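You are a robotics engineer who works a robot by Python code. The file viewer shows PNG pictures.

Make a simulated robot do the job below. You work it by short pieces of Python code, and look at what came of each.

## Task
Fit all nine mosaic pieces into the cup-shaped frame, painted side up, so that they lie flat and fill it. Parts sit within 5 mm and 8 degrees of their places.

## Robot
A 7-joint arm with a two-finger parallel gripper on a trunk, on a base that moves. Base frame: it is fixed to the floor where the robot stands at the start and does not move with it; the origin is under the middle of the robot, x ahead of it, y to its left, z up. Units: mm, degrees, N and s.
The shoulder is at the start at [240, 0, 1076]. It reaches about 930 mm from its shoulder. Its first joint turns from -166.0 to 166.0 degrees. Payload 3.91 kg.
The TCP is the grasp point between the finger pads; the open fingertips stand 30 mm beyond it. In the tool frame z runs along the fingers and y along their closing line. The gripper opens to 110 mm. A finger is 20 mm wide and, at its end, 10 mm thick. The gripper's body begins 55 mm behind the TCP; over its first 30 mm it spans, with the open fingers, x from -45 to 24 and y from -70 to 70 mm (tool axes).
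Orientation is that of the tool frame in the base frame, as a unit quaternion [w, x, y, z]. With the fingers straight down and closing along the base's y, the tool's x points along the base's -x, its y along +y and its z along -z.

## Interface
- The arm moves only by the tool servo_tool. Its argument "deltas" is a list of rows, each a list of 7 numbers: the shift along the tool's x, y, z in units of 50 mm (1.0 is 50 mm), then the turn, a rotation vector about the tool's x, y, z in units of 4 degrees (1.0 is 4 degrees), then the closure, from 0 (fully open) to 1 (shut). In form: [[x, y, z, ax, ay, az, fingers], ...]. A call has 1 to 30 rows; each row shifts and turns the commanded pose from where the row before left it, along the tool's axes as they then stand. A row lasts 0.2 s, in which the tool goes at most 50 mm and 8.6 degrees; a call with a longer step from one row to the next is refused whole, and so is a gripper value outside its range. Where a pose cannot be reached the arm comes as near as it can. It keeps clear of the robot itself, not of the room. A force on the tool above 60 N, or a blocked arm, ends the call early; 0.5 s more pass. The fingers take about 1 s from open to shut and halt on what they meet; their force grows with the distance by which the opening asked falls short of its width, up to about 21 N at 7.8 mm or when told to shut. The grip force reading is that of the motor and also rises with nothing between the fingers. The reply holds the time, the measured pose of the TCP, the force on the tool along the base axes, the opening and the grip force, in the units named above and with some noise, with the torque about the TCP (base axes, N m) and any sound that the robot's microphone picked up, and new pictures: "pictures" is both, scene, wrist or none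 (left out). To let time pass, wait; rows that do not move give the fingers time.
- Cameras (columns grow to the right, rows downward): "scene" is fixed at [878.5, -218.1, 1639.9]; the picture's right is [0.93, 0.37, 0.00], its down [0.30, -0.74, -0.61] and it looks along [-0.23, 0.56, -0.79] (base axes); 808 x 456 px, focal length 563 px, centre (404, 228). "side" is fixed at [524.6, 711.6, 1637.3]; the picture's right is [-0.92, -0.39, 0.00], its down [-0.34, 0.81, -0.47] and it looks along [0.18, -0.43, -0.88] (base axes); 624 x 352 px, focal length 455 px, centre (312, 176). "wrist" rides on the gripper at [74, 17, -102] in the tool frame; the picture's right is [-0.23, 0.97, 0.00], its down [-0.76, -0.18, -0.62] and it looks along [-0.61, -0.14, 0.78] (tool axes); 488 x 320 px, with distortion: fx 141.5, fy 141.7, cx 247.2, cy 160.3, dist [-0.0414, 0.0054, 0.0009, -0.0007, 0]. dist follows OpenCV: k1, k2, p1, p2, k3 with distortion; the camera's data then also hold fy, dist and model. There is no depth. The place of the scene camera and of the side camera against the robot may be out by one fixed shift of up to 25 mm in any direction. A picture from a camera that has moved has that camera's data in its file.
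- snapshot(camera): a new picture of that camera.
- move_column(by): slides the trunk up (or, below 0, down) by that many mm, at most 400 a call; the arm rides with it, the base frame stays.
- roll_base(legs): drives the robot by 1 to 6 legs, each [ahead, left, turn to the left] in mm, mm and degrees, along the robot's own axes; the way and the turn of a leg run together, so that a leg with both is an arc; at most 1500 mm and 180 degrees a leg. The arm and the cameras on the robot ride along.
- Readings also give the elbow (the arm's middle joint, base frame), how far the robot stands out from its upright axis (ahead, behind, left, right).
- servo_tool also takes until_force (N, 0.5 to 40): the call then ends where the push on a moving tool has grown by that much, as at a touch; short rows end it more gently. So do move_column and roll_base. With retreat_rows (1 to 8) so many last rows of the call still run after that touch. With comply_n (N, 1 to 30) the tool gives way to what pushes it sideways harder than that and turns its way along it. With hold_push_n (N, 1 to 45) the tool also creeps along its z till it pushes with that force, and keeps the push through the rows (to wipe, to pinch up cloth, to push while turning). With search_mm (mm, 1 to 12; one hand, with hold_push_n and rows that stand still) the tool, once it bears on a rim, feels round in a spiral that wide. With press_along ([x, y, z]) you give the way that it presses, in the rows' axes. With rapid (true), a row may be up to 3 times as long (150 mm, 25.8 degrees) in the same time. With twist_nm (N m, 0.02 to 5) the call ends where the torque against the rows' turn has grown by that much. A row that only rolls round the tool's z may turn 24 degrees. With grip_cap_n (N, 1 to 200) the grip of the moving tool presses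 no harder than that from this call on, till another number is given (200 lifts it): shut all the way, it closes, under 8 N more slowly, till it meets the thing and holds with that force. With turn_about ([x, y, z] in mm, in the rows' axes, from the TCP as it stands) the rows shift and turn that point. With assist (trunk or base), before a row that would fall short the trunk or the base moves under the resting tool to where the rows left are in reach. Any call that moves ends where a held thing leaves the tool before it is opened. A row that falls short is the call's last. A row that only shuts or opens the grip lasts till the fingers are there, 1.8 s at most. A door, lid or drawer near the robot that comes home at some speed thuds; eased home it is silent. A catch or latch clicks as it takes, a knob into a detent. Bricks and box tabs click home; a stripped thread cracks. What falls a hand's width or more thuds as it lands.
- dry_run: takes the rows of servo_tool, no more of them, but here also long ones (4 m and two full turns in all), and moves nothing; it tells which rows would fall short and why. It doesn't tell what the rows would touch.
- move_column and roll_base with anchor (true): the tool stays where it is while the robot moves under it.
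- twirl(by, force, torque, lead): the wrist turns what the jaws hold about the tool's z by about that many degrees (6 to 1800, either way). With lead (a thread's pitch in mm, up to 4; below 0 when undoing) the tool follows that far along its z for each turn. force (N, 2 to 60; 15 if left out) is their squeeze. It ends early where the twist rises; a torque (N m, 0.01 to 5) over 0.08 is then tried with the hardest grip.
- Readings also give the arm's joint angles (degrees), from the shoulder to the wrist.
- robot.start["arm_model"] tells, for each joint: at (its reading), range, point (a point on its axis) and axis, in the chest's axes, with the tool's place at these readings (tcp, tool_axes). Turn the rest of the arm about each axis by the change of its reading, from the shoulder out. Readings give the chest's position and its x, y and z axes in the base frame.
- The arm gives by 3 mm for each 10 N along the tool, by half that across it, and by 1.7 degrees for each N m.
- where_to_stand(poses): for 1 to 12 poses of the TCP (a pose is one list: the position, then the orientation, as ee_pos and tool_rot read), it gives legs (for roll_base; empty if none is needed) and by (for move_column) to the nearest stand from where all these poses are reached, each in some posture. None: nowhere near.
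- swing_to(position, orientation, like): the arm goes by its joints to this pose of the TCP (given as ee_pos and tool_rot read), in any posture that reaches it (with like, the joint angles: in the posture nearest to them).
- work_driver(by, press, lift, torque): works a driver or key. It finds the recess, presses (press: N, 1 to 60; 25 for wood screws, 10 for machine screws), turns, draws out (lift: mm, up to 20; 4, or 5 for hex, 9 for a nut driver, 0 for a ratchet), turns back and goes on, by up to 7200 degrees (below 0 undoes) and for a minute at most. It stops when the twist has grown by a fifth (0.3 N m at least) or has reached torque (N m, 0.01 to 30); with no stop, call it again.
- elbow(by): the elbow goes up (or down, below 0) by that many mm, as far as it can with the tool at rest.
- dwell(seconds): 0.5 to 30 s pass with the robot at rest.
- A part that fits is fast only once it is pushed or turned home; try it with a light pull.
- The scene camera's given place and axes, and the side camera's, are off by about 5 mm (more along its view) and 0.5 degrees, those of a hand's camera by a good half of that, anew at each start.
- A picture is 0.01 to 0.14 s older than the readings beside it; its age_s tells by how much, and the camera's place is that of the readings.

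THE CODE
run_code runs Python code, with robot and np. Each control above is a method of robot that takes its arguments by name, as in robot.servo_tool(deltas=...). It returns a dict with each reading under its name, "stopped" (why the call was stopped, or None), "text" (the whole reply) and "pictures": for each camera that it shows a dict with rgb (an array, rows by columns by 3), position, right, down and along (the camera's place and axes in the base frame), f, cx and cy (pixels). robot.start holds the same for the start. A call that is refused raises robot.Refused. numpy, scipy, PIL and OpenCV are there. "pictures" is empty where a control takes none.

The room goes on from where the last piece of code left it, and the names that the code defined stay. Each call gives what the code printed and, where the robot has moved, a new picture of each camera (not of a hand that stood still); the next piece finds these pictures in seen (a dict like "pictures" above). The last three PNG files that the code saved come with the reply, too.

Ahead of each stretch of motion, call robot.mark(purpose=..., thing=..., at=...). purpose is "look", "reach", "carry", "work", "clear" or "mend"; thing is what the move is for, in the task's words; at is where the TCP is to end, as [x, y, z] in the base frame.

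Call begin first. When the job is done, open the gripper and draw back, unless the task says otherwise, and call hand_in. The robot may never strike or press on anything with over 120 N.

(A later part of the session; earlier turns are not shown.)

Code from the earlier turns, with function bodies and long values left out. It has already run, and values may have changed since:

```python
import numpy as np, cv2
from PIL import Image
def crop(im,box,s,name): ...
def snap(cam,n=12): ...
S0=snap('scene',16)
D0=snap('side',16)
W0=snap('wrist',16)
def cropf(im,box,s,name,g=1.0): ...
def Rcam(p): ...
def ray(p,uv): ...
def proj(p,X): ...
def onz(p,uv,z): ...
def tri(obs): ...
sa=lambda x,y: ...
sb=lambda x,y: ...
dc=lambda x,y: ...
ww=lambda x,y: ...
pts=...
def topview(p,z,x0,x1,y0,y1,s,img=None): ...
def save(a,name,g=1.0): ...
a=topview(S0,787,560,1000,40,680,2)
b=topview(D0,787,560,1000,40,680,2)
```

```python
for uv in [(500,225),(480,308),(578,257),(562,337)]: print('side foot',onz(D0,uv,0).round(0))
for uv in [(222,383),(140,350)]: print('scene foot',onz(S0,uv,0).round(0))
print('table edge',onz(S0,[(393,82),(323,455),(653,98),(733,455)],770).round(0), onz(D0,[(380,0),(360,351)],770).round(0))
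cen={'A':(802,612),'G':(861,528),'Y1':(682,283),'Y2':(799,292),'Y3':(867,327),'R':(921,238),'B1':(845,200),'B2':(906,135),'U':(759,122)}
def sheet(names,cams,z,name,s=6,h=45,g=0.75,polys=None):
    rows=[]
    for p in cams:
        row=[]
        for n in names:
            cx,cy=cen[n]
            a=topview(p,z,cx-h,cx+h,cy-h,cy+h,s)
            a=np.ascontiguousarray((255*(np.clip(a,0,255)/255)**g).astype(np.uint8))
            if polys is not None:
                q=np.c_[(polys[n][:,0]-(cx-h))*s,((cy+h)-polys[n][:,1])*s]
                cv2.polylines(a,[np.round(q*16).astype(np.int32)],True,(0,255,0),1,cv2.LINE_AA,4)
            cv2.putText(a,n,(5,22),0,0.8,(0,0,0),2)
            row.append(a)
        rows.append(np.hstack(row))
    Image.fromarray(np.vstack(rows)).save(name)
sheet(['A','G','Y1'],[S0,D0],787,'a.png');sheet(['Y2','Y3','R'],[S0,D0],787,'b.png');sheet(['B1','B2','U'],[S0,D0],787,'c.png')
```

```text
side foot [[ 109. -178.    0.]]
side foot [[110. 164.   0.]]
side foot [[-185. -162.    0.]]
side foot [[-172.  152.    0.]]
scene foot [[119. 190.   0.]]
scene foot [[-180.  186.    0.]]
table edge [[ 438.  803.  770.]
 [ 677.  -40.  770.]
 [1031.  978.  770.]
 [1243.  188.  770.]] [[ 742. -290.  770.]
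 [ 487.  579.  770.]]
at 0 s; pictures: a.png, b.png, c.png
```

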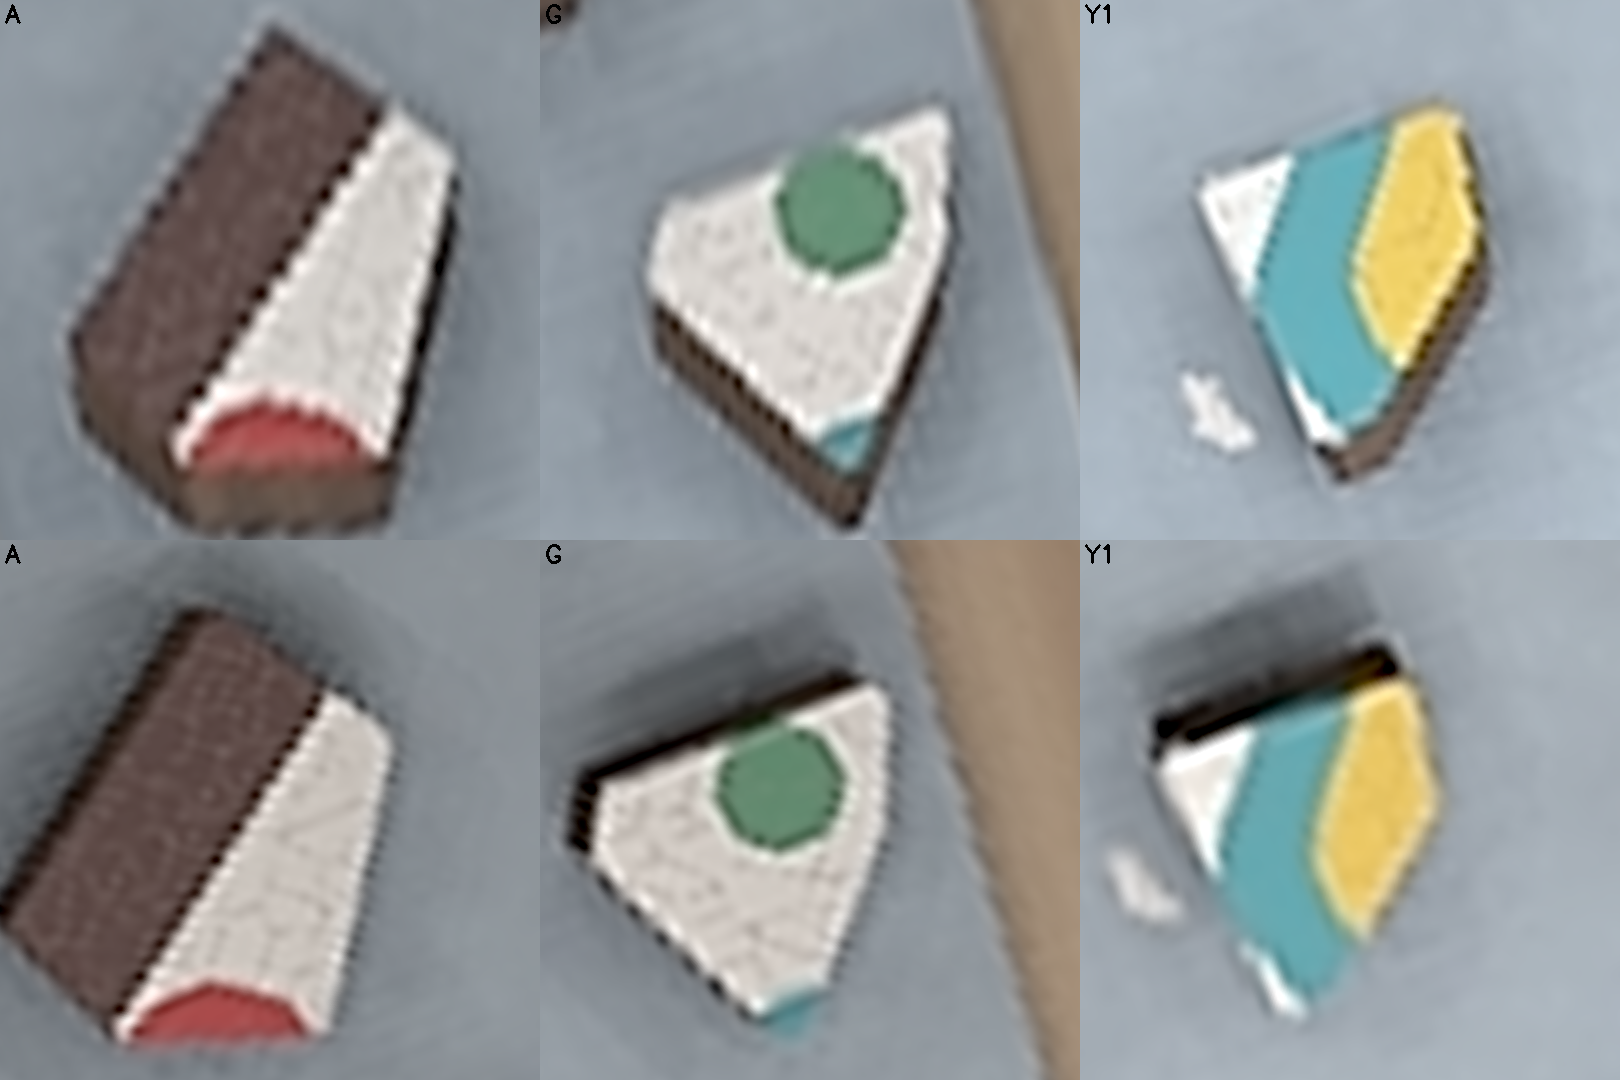

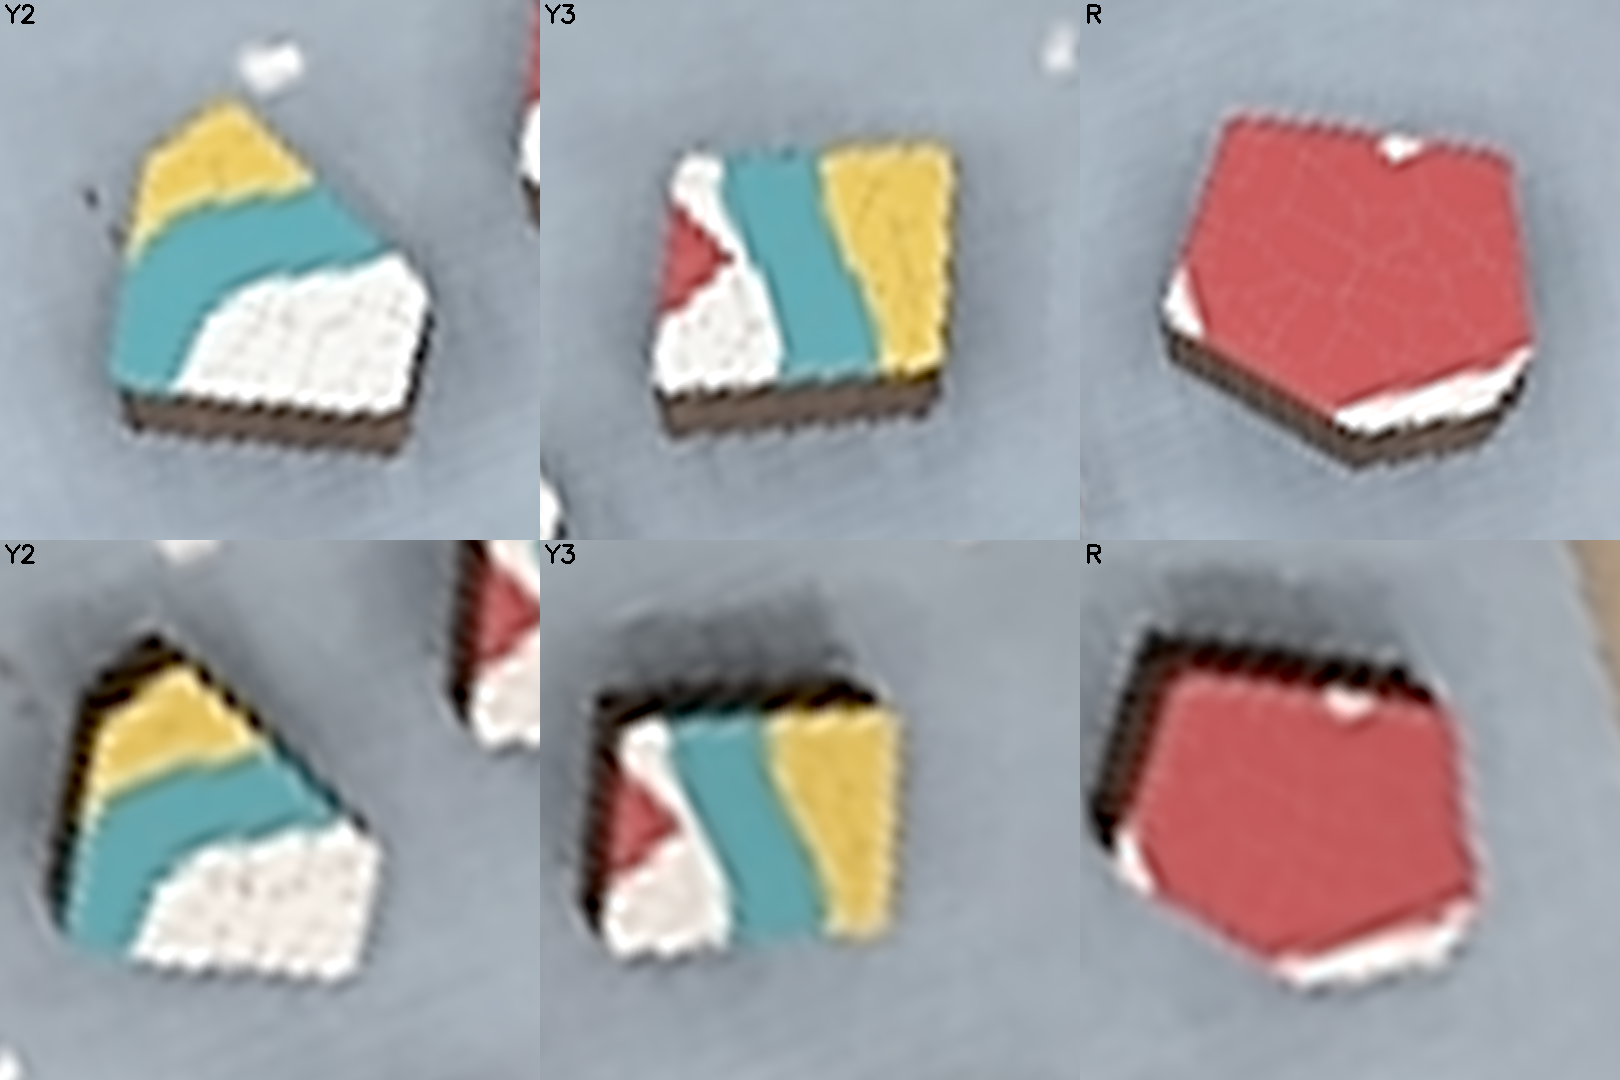

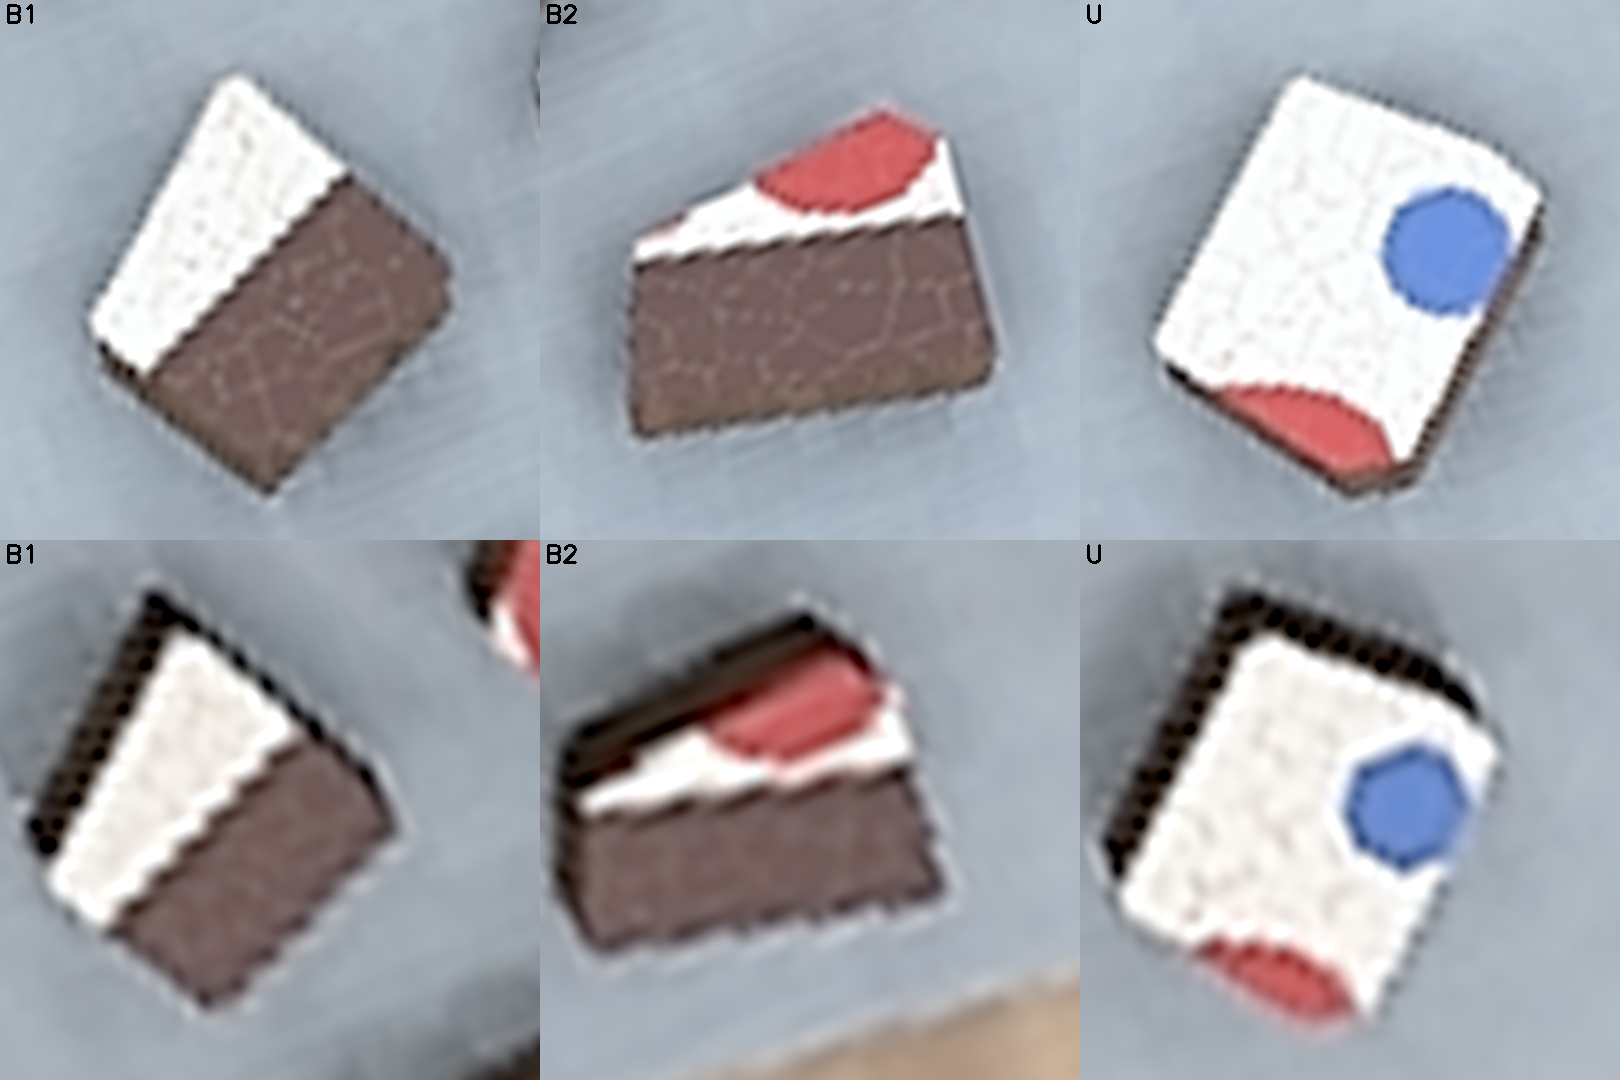

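```python
raw={'A':(0,[(272,22),(457,155),(388,462),(180,472),(70,345)]),
'G':(540,[(668,198),(948,103),(947,228),(850,475),(648,282)]),
'Y1':(1080,[(1197,183),(1452,97),(1484,228),(1385,408),(1335,447)]),
'Y2':(0,[(232,95),(432,290),(405,417),(112,385),(148,158)]),
'Y3':(540,[(675,152),(958,143),(943,370),(650,392)]),
'R':(1080,[(1230,110),(1512,155),(1535,350),(1495,405),(1355,435),(1162,315)]),
'B1':(0,[(232,65),(455,270),(268,470),(85,325)]),
'B2':(540,[(637,240),(885,103),(945,137),(1000,355),(632,412)]),
'U':(1080,[(1298,70),(1490,148),(1545,195),(1412,465),(1350,478),(1152,350)])}
def area(P): return 0.5*np.sum(P[:,0]*np.roll(P[:,1],-1)-P[:,1]*np.roll(P[:,0],-1))
poly0={}
for n,(o,v) in raw.items():
    v=np.array(v,float); P=np.c_[cen[n][0]-45+(v[:,0]-o)/6,cen[n][1]+45-v[:,1]/6]
    if area(P)<0:P=P[::-1]
    poly0[n]=P
def desc(P):
    e=np.roll(P,-1,0)-P; L=np.linalg.norm(e,axis=1); a=np.degrees(np.arctan2(e[:,1],e[:,0]))
    return L.round(1),(180-(a-np.roll(a,1))%360).round(0)
for n,P in poly0.items(): print(n,round(area(P)),*desc(P))
print(sum(area(P) for P in poly0.values()))
a=topview(S0,790,570,790,430,660,4); b=topview(D0,790,570,790,430,660,4)
save(np.hstack([a,b]),'a.png',0.8)
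```

```text
A 3053 [28.  34.7 52.4 38.  63.5] [107. 128. 105. 113.  86.]
G 1772 [46.6 44.2 20.8 49.3 14.4] [120.  68. 159.  71. 122.]
Y1 1540 [10.6 34.2 22.5 44.9 49.6] [ 80. 157. 137.  85.  81.]
Y2 1893 [38.3 49.1 21.6 46.6 17.5] [136.  87.  96. 122.  99.]
Y3 1859 [49.  37.9 47.2 40.2] [80. 98. 84. 98.]
R 2463 [37.9 23.9 11.3 32.7 47.6 36. ] [104. 136. 138. 137. 106.  99.]
B1 2109 [38.9 45.6 50.5 49.8] [99. 95. 90. 77.]
B2 2118 [62.1 37.5 11.5 47.2 28.7] [ 80.  85. 134. 122. 121.]
U 2613 [39.3 10.6 50.2 12.1 34.5 52.6] [ 95. 135. 128. 104. 162.  95.]
19418.79166666676
at 0 s; pictures: a.png
```

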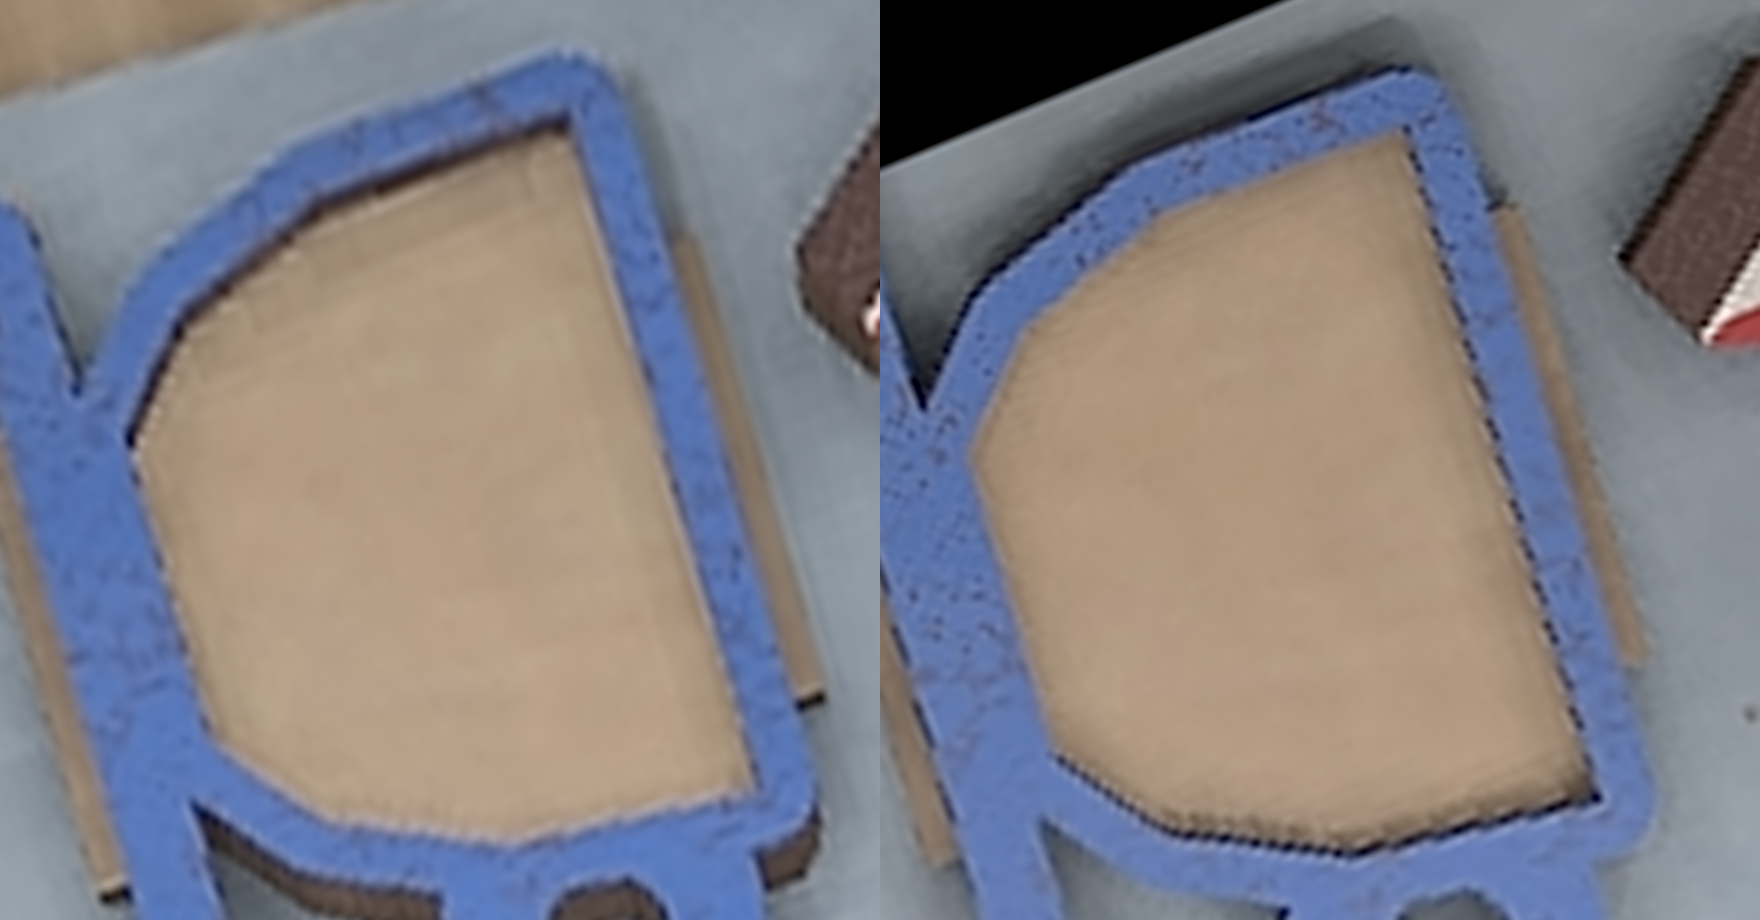

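```python
v=np.array([(570,112),(760,792),(515,848),(330,822),(212,745),(125,438),(178,322),(315,198)],float)
F0=np.c_[570+v[:,0]/4,660-v[:,1]/4][::-1]
print(area(F0),*desc(F0))
print(F0)
def R2(a): c,s=np.cos(a),np.sin(a); return np.array([[c,-s],[s,c]])
# cup frame: u along the rim (left->right), v up
tl,tr=F0[-1],F0[-2]
ud=(tr-tl)/np.linalg.norm(tr-tl); fa=np.arctan2(ud[1],ud[0]); fo=(tl+tr)/2
Fc=(F0-fo)@R2(fa); print(np.degrees(fa),fo,Fc.round(1))
def align(P,i,a,b,at='mid'):
    # edge i of P onto a->b
    e=P[(i+1)%len(P)]-P[i]; d=np.array(b,float)-a
    th=np.arctan2(d[1],d[0])-np.arctan2(e[1],e[0])
    Q=P@R2(th).T
    if at=='mid': t=(np.array(a)+b)/2-(Q[i]+Q[(i+1)%len(P)])/2
    elif at=='a': t=np.array(a)-Q[i]
    else: t=np.array(b)-Q[(i+1)%len(P)]
    return np.r_[th,t]
ap=lambda T,P:P@R2(T[0]).T+T[1:]
T={}
T['B1']=align(poly0['B1'],1,(0,-1),(-87,-1),'b')
T['A']=align(poly0['A'],4,(87,-1),(0,-1),'a')
T['B2']=align(poly0['B2'],0,(22,-1),(-40,-1))
def ed(n,i):
    Q=ap(T[n],poly0[n]); a,b=Q[(i+1)%len(Q)],Q[i]; d=(b-a)/np.linalg.norm(b-a); nn=np.array([-d[1],d[0]])*1.5
    return a+nn,b+nn
T['R']=align(poly0['R'],4,*ed('B2',3))
T['Y3']=align(poly0['Y3'],1,Fc[2]*[0,1]+[-20,1],Fc[2]*[0,1]+[20,1])
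T['U']=align(poly0['U'],5,*ed('A',2))
T['G']=align(poly0['G'],3,*ed('B1',3))
T['Y2']=align(poly0['Y2'],2,*ed('R',0))
T['Y1']=align(poly0['Y1'],3,*ed('Y3',0))
def mosaic(T,polys,Fc,name,cam=S0,z=787,s=6):
    xs=np.arange(-105,105,1/s); ys=np.arange(15,-145,-1/s); X,Y=np.meshgrid(xs,ys); G=np.stack([X,Y],-1)
    out=np.full(X.shape+(3,),120,np.float32)
    px=lambda Q:np.round(np.c_[(Q[:,0]+105)*s,(15-Q[:,1])*s]*16).astype(np.int32)
    for n in T:
        Wd=(G-T[n][1:])@R2(T[n][0])
        uv=proj(cam,np.concatenate([Wd,np.full(X.shape+(1,),z)],-1)).astype(np.float32)
        im=cv2.remap(cam['img'],uv[...,0],uv[...,1],cv2.INTER_CUBIC)
        m=np.zeros(X.shape,np.uint8); cv2.fillPoly(m,[px(ap(T[n],polys[n]))],1,8,4)
        out[m>0]=im[m>0]
    out=np.clip(out,0,255).astype(np.uint8)
    for n in T:
        Q=ap(T[n],polys[n]); cv2.polylines(out,[px(Q)],True,(0,0,0),1,cv2.LINE_AA,4)
        c=px(Q.mean(0)[None])[0]//16; cv2.putText(out,n,tuple(int(k) for k in c),0,0.9,(255,0,255),2)
        for i in range(len(Q)):
            m=(Q[i]+Q[(i+1)%len(Q)])/2; m=m+(Q.mean(0)-m)*0.15; c=px(m[None])[0]//16
            cv2.putText(out,str(i),(int(c[0])-5,int(c[1])+5),0,0.6,(0,160,0),2)
    cv2.polylines(out,[px(Fc)],True,(0,0,255),1,cv2.LINE_AA,4)
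    Image.fromarray(out).save(name)
mosaic(T,poly0,Fc,'a.png')
```

```text
19882.71875 [ 46.2  31.9  79.8  35.2  46.7  62.8 176.5  67.3] [156. 157. 140. 139. 155. 159.  87.  87.]
[[648.75 610.5 ]
 [614.5  579.5 ]
 [601.25 550.5 ]
 [623.   473.75]
 [652.5  454.5 ]
 [698.75 448.  ]
 [760.   462.  ]
 [712.5  632.  ]]
-74.38901146632034 [736.25 547.  ] [[ -84.7  -67.2]
 [ -64.1 -108.5]
 [ -39.7 -129.1]
 [  40.1 -128.8]
 [  66.6 -105.6]
 [  85.3  -62.8]
 [  88.3   -0. ]
 [ -88.3    0. ]]
at 0 s; pictures: a.png
```

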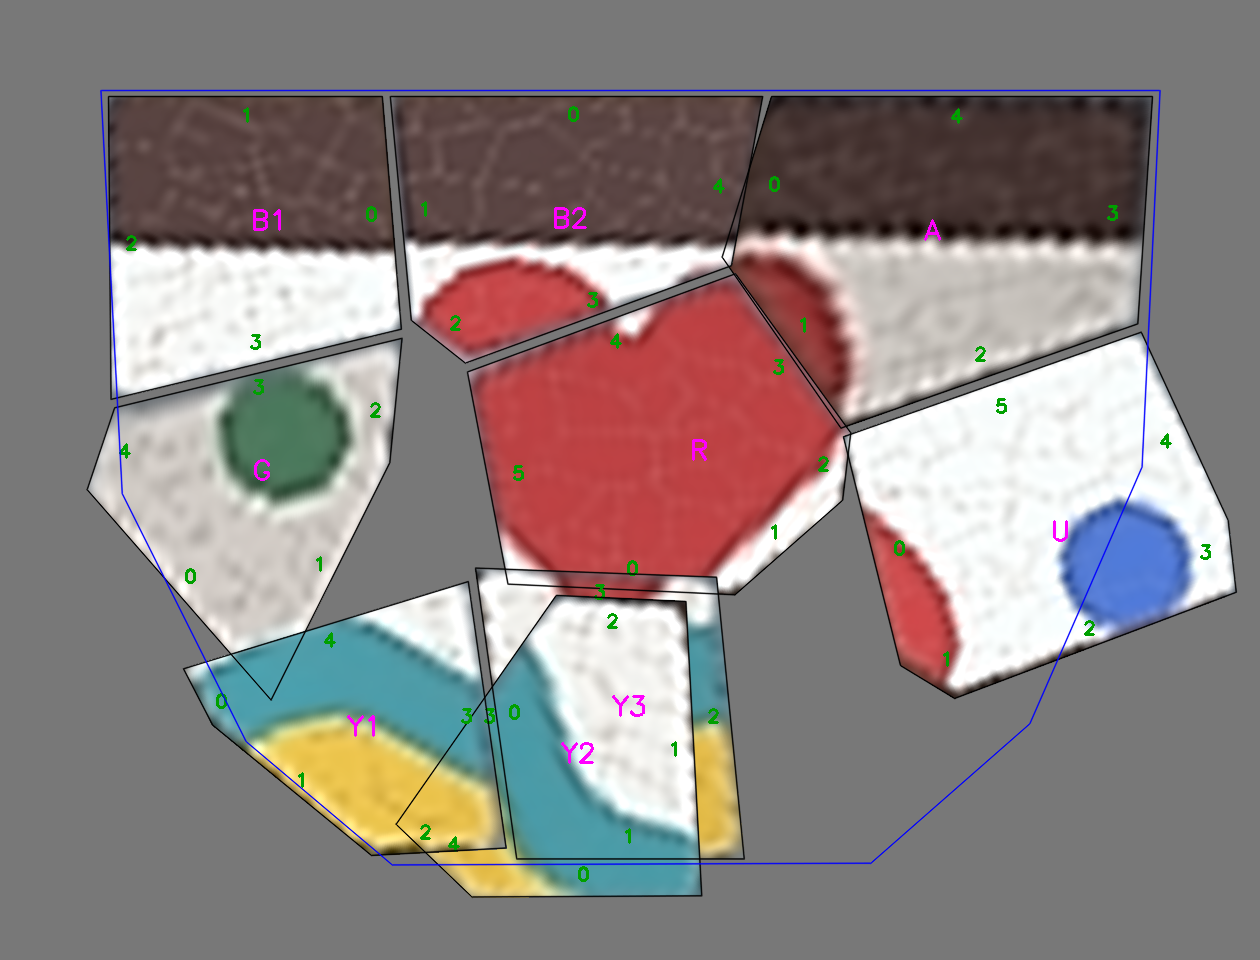

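```python
from scipy.optimize import least_squares
T['U']=align(poly0['U'],2,*ed('B1',3))
T['G']=align(poly0['G'],3,*ed('A',2))
T['Y2']=align(poly0['Y2'],3,*ed('Y3',2))
mosaic(T,poly0,Fc,'a.png')
def rawcrop(im,box,s,name):
    x0,y0,x1,y1=box
    save(cv2.resize(im[y0:y1,x0:x1],None,fx=s,fy=s,interpolation=cv2.INTER_NEAREST),name)
rawcrop(S0['img'],(450,275,555,375),12,'b.png')
rawcrop(D0['img'],(215,80,345,190),10,'c.png')
np.set_printoptions(linewidth=200,suppress=True)
print(S0['img'][345:356,458:474,1].round(0))
print(S0['img'][326:338,524:540,1].round(0))
```

```text
[[149. 145. 145. 143. 126. 123. 113.  96. 200. 255. 255. 244. 238. 246. 251. 250.]
 [149. 145. 140. 129. 119. 103. 106. 255. 250. 255. 247. 252. 243. 245. 231. 253.]
 [150. 148. 140. 126.  99. 198. 255. 255. 255. 253. 252. 251. 249. 254. 254. 202.]
 [147. 145. 137. 120. 217. 255. 255. 251. 229. 250. 254. 238. 238. 234. 253. 253.]
 [150. 145. 139. 109. 255. 255. 229. 255. 255. 254. 234. 237. 252. 253. 254. 252.]
 [153. 148. 132. 121. 211. 255. 247. 254. 253. 255. 243. 255. 252. 246. 230. 246.]
 [154. 138. 135. 122.  32. 255. 255. 254. 253. 254. 244. 254. 255. 255. 255. 255.]
 [156. 140. 139. 136.  35. 165. 255. 255. 255. 255. 255. 255. 255. 255. 120.  55.]
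 [152. 140. 143.  96.  46.  38. 236. 255. 255. 251. 255. 193.  65.  44.  52.  59.]
 [155. 144. 141. 154.  49.  42.  36. 255. 255. 139.  58.  46.  57.  65.  70.  68.]
 [152. 140. 133. 152. 116.  47.  37. 118.  56.  48.  60.  68.  69.  68.  72.  66.]]
[[155. 156. 156. 159. 155. 155. 158. 161. 165. 164. 162. 160. 157. 161. 160. 162.]
 [152. 151. 158. 155. 153. 159. 162. 164. 166. 166. 166. 163. 164. 162. 163. 163.]
 [154. 146. 146. 149. 151. 153. 155. 161. 160. 160. 161. 161. 164. 162. 162. 162.]
 [153. 147. 142. 146. 145. 143. 146. 156. 156. 161. 162. 163. 163. 163. 162. 162.]
 [ 64.  74. 126. 142. 144. 146. 150. 150. 149. 157. 155. 158. 155. 160. 160. 160.]
 [ 74.  81.  71.  63.  92. 144. 141. 138. 150. 147. 143. 157. 157. 160. 159. 159.]
 [ 68.  69.  81.  79.  72.  68.  93. 143. 142. 139. 144. 147. 147. 153. 152. 158.]
 [ 67.  70.  66.  66.  68.  73.  70.  63.  66. 125. 138. 143. 148. 146. 143. 156.]
 [ 68.  73.  66.  66.  65.  68.  67.  67.  70.  64.  66. 126. 149. 143. 147. 148.]
 [ 70.  66.  66.  66.  67.  65.  80.  66.  66.  68.  70.  64.  70. 127. 138. 140.]
 [ 67.  66.  66.  66.  66.  73.  65.  74.  69.  70.  70.  69.  71.  61.  95. 134.]
 [ 66.  66.  66.  66.  68.  70.  64.  66.  69.  65.  64.  66.  68.  68. 166. 255.]]
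at 0 s; pictures: a.png, b.png, c.png
```

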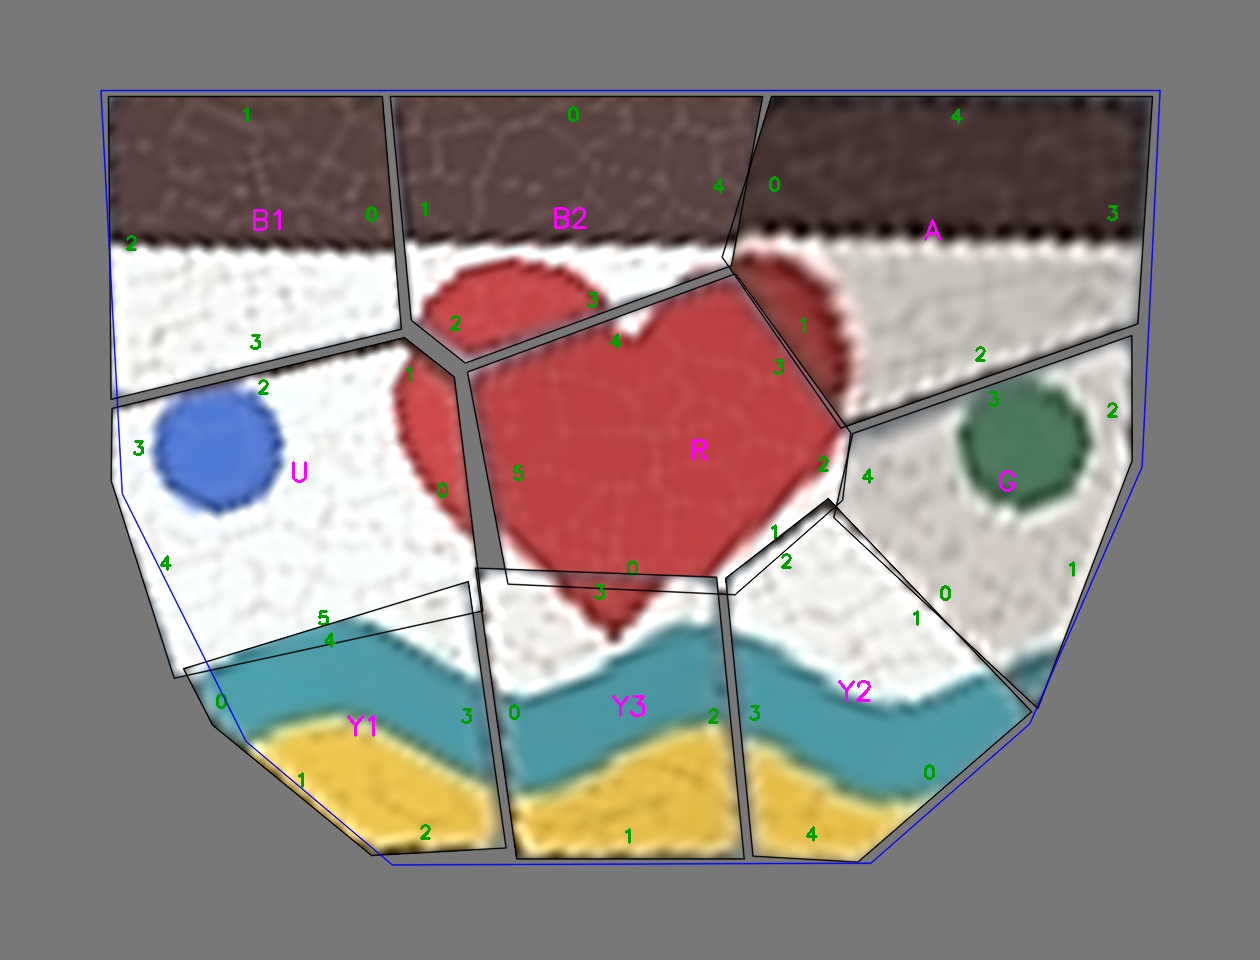

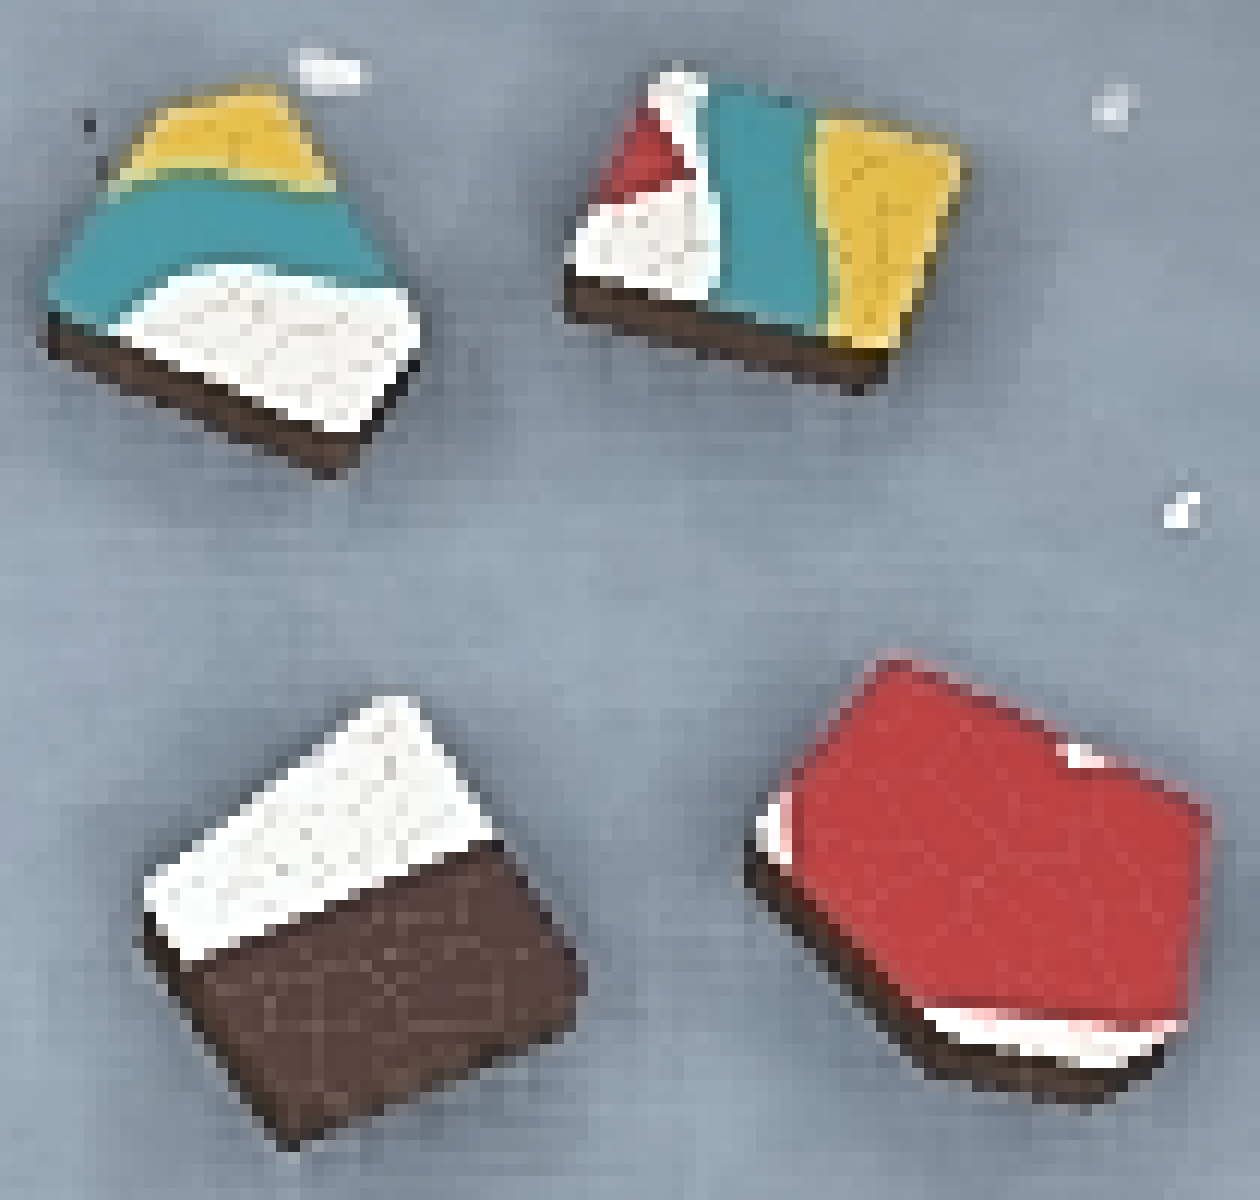

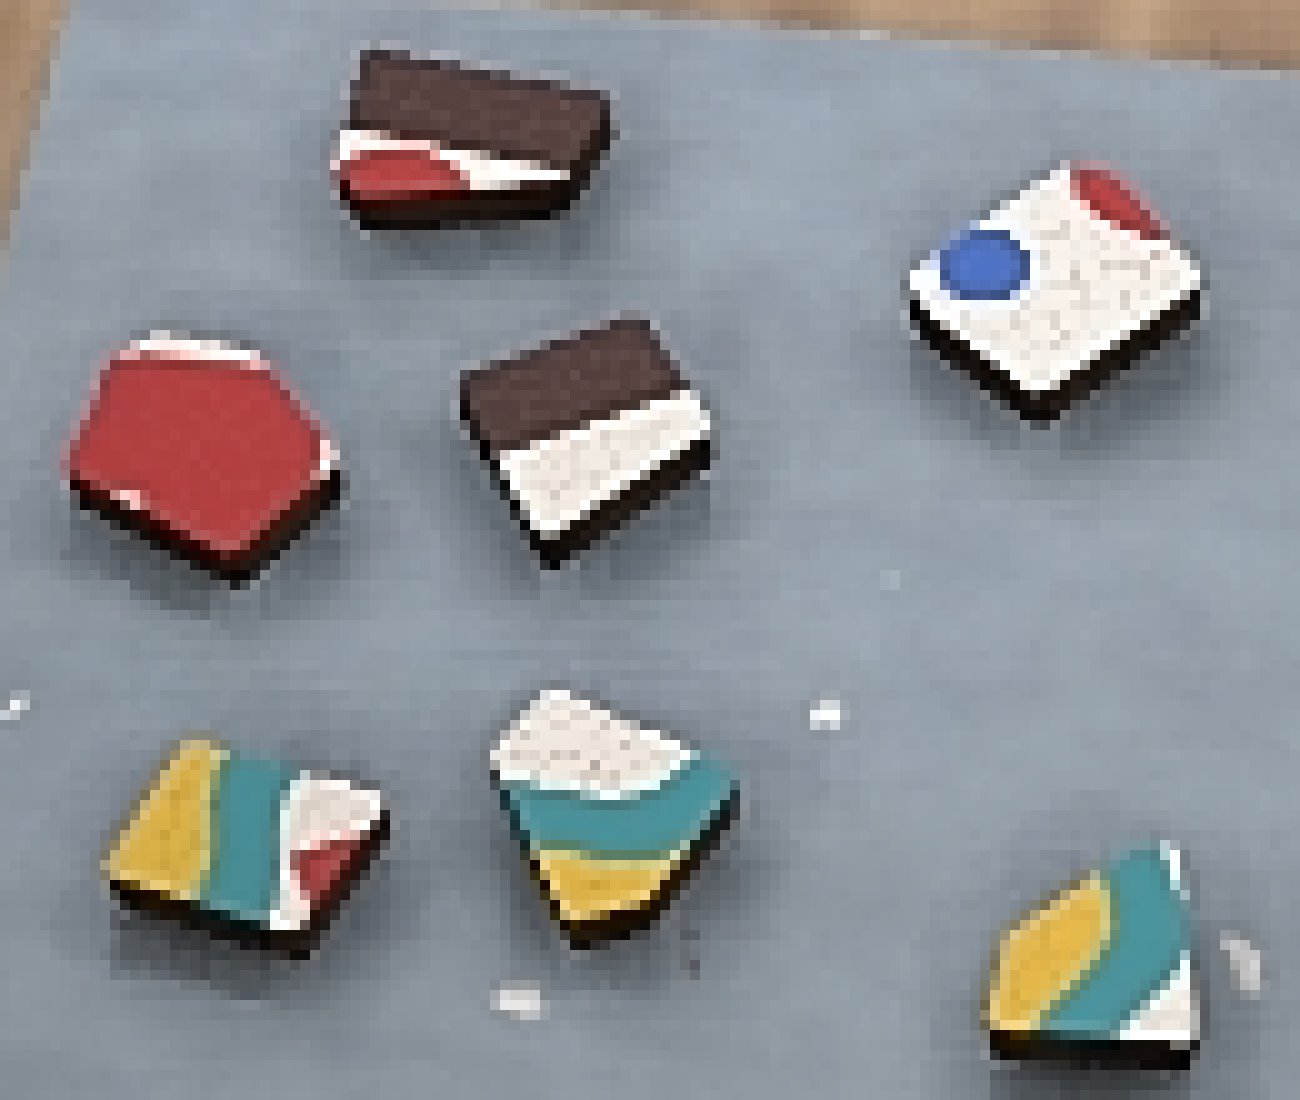

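```python
import time,os
print(os.cpu_count())
from scipy.spatial.transform import Rotation as Rot
from scipy.spatial import ConvexHull
names=['B1','B2','A','U','R','G','Y1','Y3','Y2']
m2=lambda x,y:np.array([x/6-105,15-y/6])
J={'1':m2(407,332),'2':m2(463,368),'3':m2(730,266),'4':m2(848,430),'5':m2(835,503),'6':m2(725,583),'7':m2(490,575),
 'a':m2(387,90),'b':m2(765,90),'c':m2(1148,326),'d':m2(1040,712),'e':m2(750,863),'f':m2(520,863),'g':m2(195,662),'h':m2(115,403)}
links={('B1','B2'):'a1',('B2','A'):'b3',('B1','U'):'h1',('B2','U'):'12',('B2','R'):'23',('A','R'):'34',('A','G'):'4c',('R','G'):'45',('U','R'):'27',
('R','Y2'):'56',('R','Y3'):'67',('G','Y2'):'5d',('Y3','Y2'):'6e',('Y1','Y3'):'7f',('U','Y1'):'g7'}
ctr={n:ap(T[n],poly0[n]).mean(0) for n in names}
par={}; LK={}
for (p,q),s in links.items():
    a,b=J[s[0]],J[s[1]]; d=(b-a)/np.linalg.norm(b-a); n=np.array([d[1],-d[0]]); m=(a+b)/2
    if (ctr[p]-m)@n>0:n=-n
    LK[p,q]=m; par[f'L{p}_{q}a']=np.arctan2(n[1],n[0]); par[f'L{p}_{q}o']=0.
par.update(w0=88.3,w1=85.,v1=-65.,w2=65.4,v2=-107.,w3=40.,v3=-129.,gi=1.,gw=1.)
walls={'B1':[6,7],'B2':[6],'A':[5,6],'U':[7,0],'R':[],'G':[4,5],'Y1':[0,1,2],'Y3':[2],'Y2':[2,3]}
def framepoly(p): return np.array([[-p['w1'],p['v1']],[-p['w2'],p['v2']],[-p['w3'],p['v3']],[p['w3'],p['v3']],[p['w2'],p['v2']],[p['w1'],p['v1']],[p['w0'],0],[-p['w0'],0]])
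def lines_of(P):
    e=np.roll(P,-1,0)-P; e/=np.linalg.norm(e,axis=1,keepdims=True); N=np.c_[e[:,1],-e[:,0]]
    return N,(N*P).sum(1)
def piecepoly(p,n,full=False):
    N,O=lines_of(framepoly(p)); Ls=[(N[i],O[i]-p['gw'],'W%d'%i) for i in walls[n]]
    for (a,b),m in LK.items():
        if n in(a,b):
            t=p[f'L{a}_{b}a']; nn=np.array([np.cos(t),np.sin(t)]); o=nn@m+p[f'L{a}_{b}o']
            Ls.append((nn,o-p['gi'],b) if n==a else (-nn,-o-p['gi'],a))
    Ls.sort(key=lambda l:(np.arctan2(l[0][1],l[0][0])+0.4)%(2*np.pi))
    P=np.array([np.linalg.solve([Ls[i-1][0],Ls[i][0]],[Ls[i-1][1],Ls[i][1]]) for i in range(len(Ls))])
    return (P,[l[2] for l in Ls]) if full else P
# paint
par.update(pb=-25.5,wt=-94.5,wy=-110.,wa=6.5,wk=2*np.pi/57,wp=10.,ux=-68.,uy=-59.5,ur=11.,gx=66.,gy=-59.,gr=11.,hx=0.,hc=18.,hy=-46.,hr=19.,tx=35.,ty=-56.,tip=-91.)
PAL=['white','brown','red','teal','yellow','blue','green']
has={'B1':[1],'B2':[1,2],'A':[1,2],'U':[2,3,5],'R':[2],'G':[3,6],'Y1':[3,4],'Y3':[2,3,4],'Y2':[3,4]}
pdeps={1:['pb'],2:['hx','hc','hy','hr','tx','ty','tip'],3:['wt','wa','wk','wp'],4:['wy'],5:['ux','uy','ur'],6:['gx','gy','gr']}
def paint_sd(p,k,u,v):
    if k==1: return p['pb']-v
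    if k==2:
        x=np.abs(u-p['hx']); c=np.hypot(x-p['hc'],v-p['hy'])-p['hr']
        dx,dy=p['tx'],p['ty']-p['tip']; L=np.hypot(dx,dy)
        t=np.maximum((x*dy-(v-p['tip'])*dx)/L, v-(p['hy']+(p['ty']-p['hy'])*x/p['tx']))
        return np.minimum(c,t)
    if k in(3,4):
        ph=p['wk']*(u-p['wp']); return (v-(p['wt'] if k==3 else p['wy'])-p['wa']*np.cos(ph))/np.hypot(1,p['wa']*p['wk']*np.sin(ph))
    if k==5: return np.hypot(u-p['ux'],v-p['uy'])-p['ur']
    if k==6: return np.hypot(u-p['gx'],v-p['gy'])-p['gr']
# pose: world = R(th)(cup - ctr) + (x,y)
from scipy.spatial import cKDTree
def fitrigid(A,B):
    a,b=A.mean(0),B.mean(0); H=(A-a).T@(B-b); th=np.arctan2(H[0,1]-H[1,0],H[0,0]+H[1,1]); return th,b-R2(th)@a
for n in names:
    P=piecepoly(par,n); Q=ap(T[n],poly0[n]); idx=cKDTree(Q).query(P)[1]
    th,t=fitrigid(P-ctr[n],poly0[n][idx]); par[n+'t'],par[n+'x'],par[n+'y']=th,t[0],t[1]
    print(n,piecepoly(par,n,True)[1],np.abs((P-ctr[n])@R2(th).T+t-poly0[n][idx]).max().round(1))
ctr['F']=np.array([0,-60.]); par['Ft']=fa; par['Fx'],par['Fy']=fo+R2(fa)@ctr['F']
par.update(zm=774.,th=12.5,rim=15.5,dep=6.5)
# rough alignment of the two fixed cameras
def camcorr(c,d):
    q=dict(c); R=Rcam(c)@Rot.from_rotvec(np.radians(d[3:6])).as_matrix().T
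    q['right'],q['down'],q['along']=R; q['position']=c['position']+d[:3]; return q
zk={'blue':12.5,'green':12.5,'redtop':12.5,'fr1':15.5,'fr2':15.5,'fr3':15.5,'crumb1':0.5,'crumb2':0.5,'crumb3':0.5,'spot':0,'spot2':0}
def rr(x):
    a=camcorr(S0,x[:6]);b=camcorr(D0,x[6:12]); r=[x[:3]/5,x[3:6]/.5,x[6:9]/5,x[9:12]/.5]
    for k,z in zk.items(): r.append((onz(a,pts[k][0],x[12]+z)-onz(b,pts[k][1],x[12]+z))[0,:2]/0.7)
    return np.concatenate(r)
o=least_squares(rr,np.r_[np.zeros(12),774]); print(o.x.round(2),o.fun[12:].round(1))
for i in range(6): par[f'S{i}']=o.x[i]; par[f'D{i}']=o.x[6+i]
par['zm']=o.x[12]
Sc=camcorr(S0,o.x[:6])
for n in names+['F']:
    z0,z1=(787,par['zm']+par['th']) if n!='F' else (790,par['zm']+par['rim'])
    X=onz(Sc,proj(S0,[par[n+'x'],par[n+'y'],z0]),z1)[0]; par[n+'x'],par[n+'y']=X[:2]
```

```text
2
B1 ['B2', 'W6', 'W7', 'U'] 1.3
B2 ['A', 'W6', 'B1', 'U', 'R'] 1.1
A ['W5', 'W6', 'B2', 'R', 'G'] 1.4
U ['R', 'B2', 'B1', 'W7', 'W0', 'Y1'] 4.1
R ['G', 'A', 'B2', 'U', 'Y3', 'Y2'] 2.2
G ['W5', 'A', 'R', 'Y2', 'W4'] 2.4
Y1 ['Y3', 'U', 'W0', 'W1', 'W2'] 1.6
Y3 ['Y2', 'R', 'Y1', 'W2'] 1.8
Y2 ['G', 'R', 'Y3', 'W2', 'W3'] 1.4
[ -0.63   2.05  -3.03   0.4    0.73   0.32   0.63  -2.05   3.03  -0.56  -0.25  -0.34 799.28] [ 0.6  1.6 -0.6  3.4  1.3  1.5  1.9 -1.2 -1.4 -1.3  1.4  0.1  0.2 -1.8 -0.2 -1.3 -0.3 -2.2 -2.1  0.8 -0.7  0.5]
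at 0 s; pictures: none, as the robot has not moved
```

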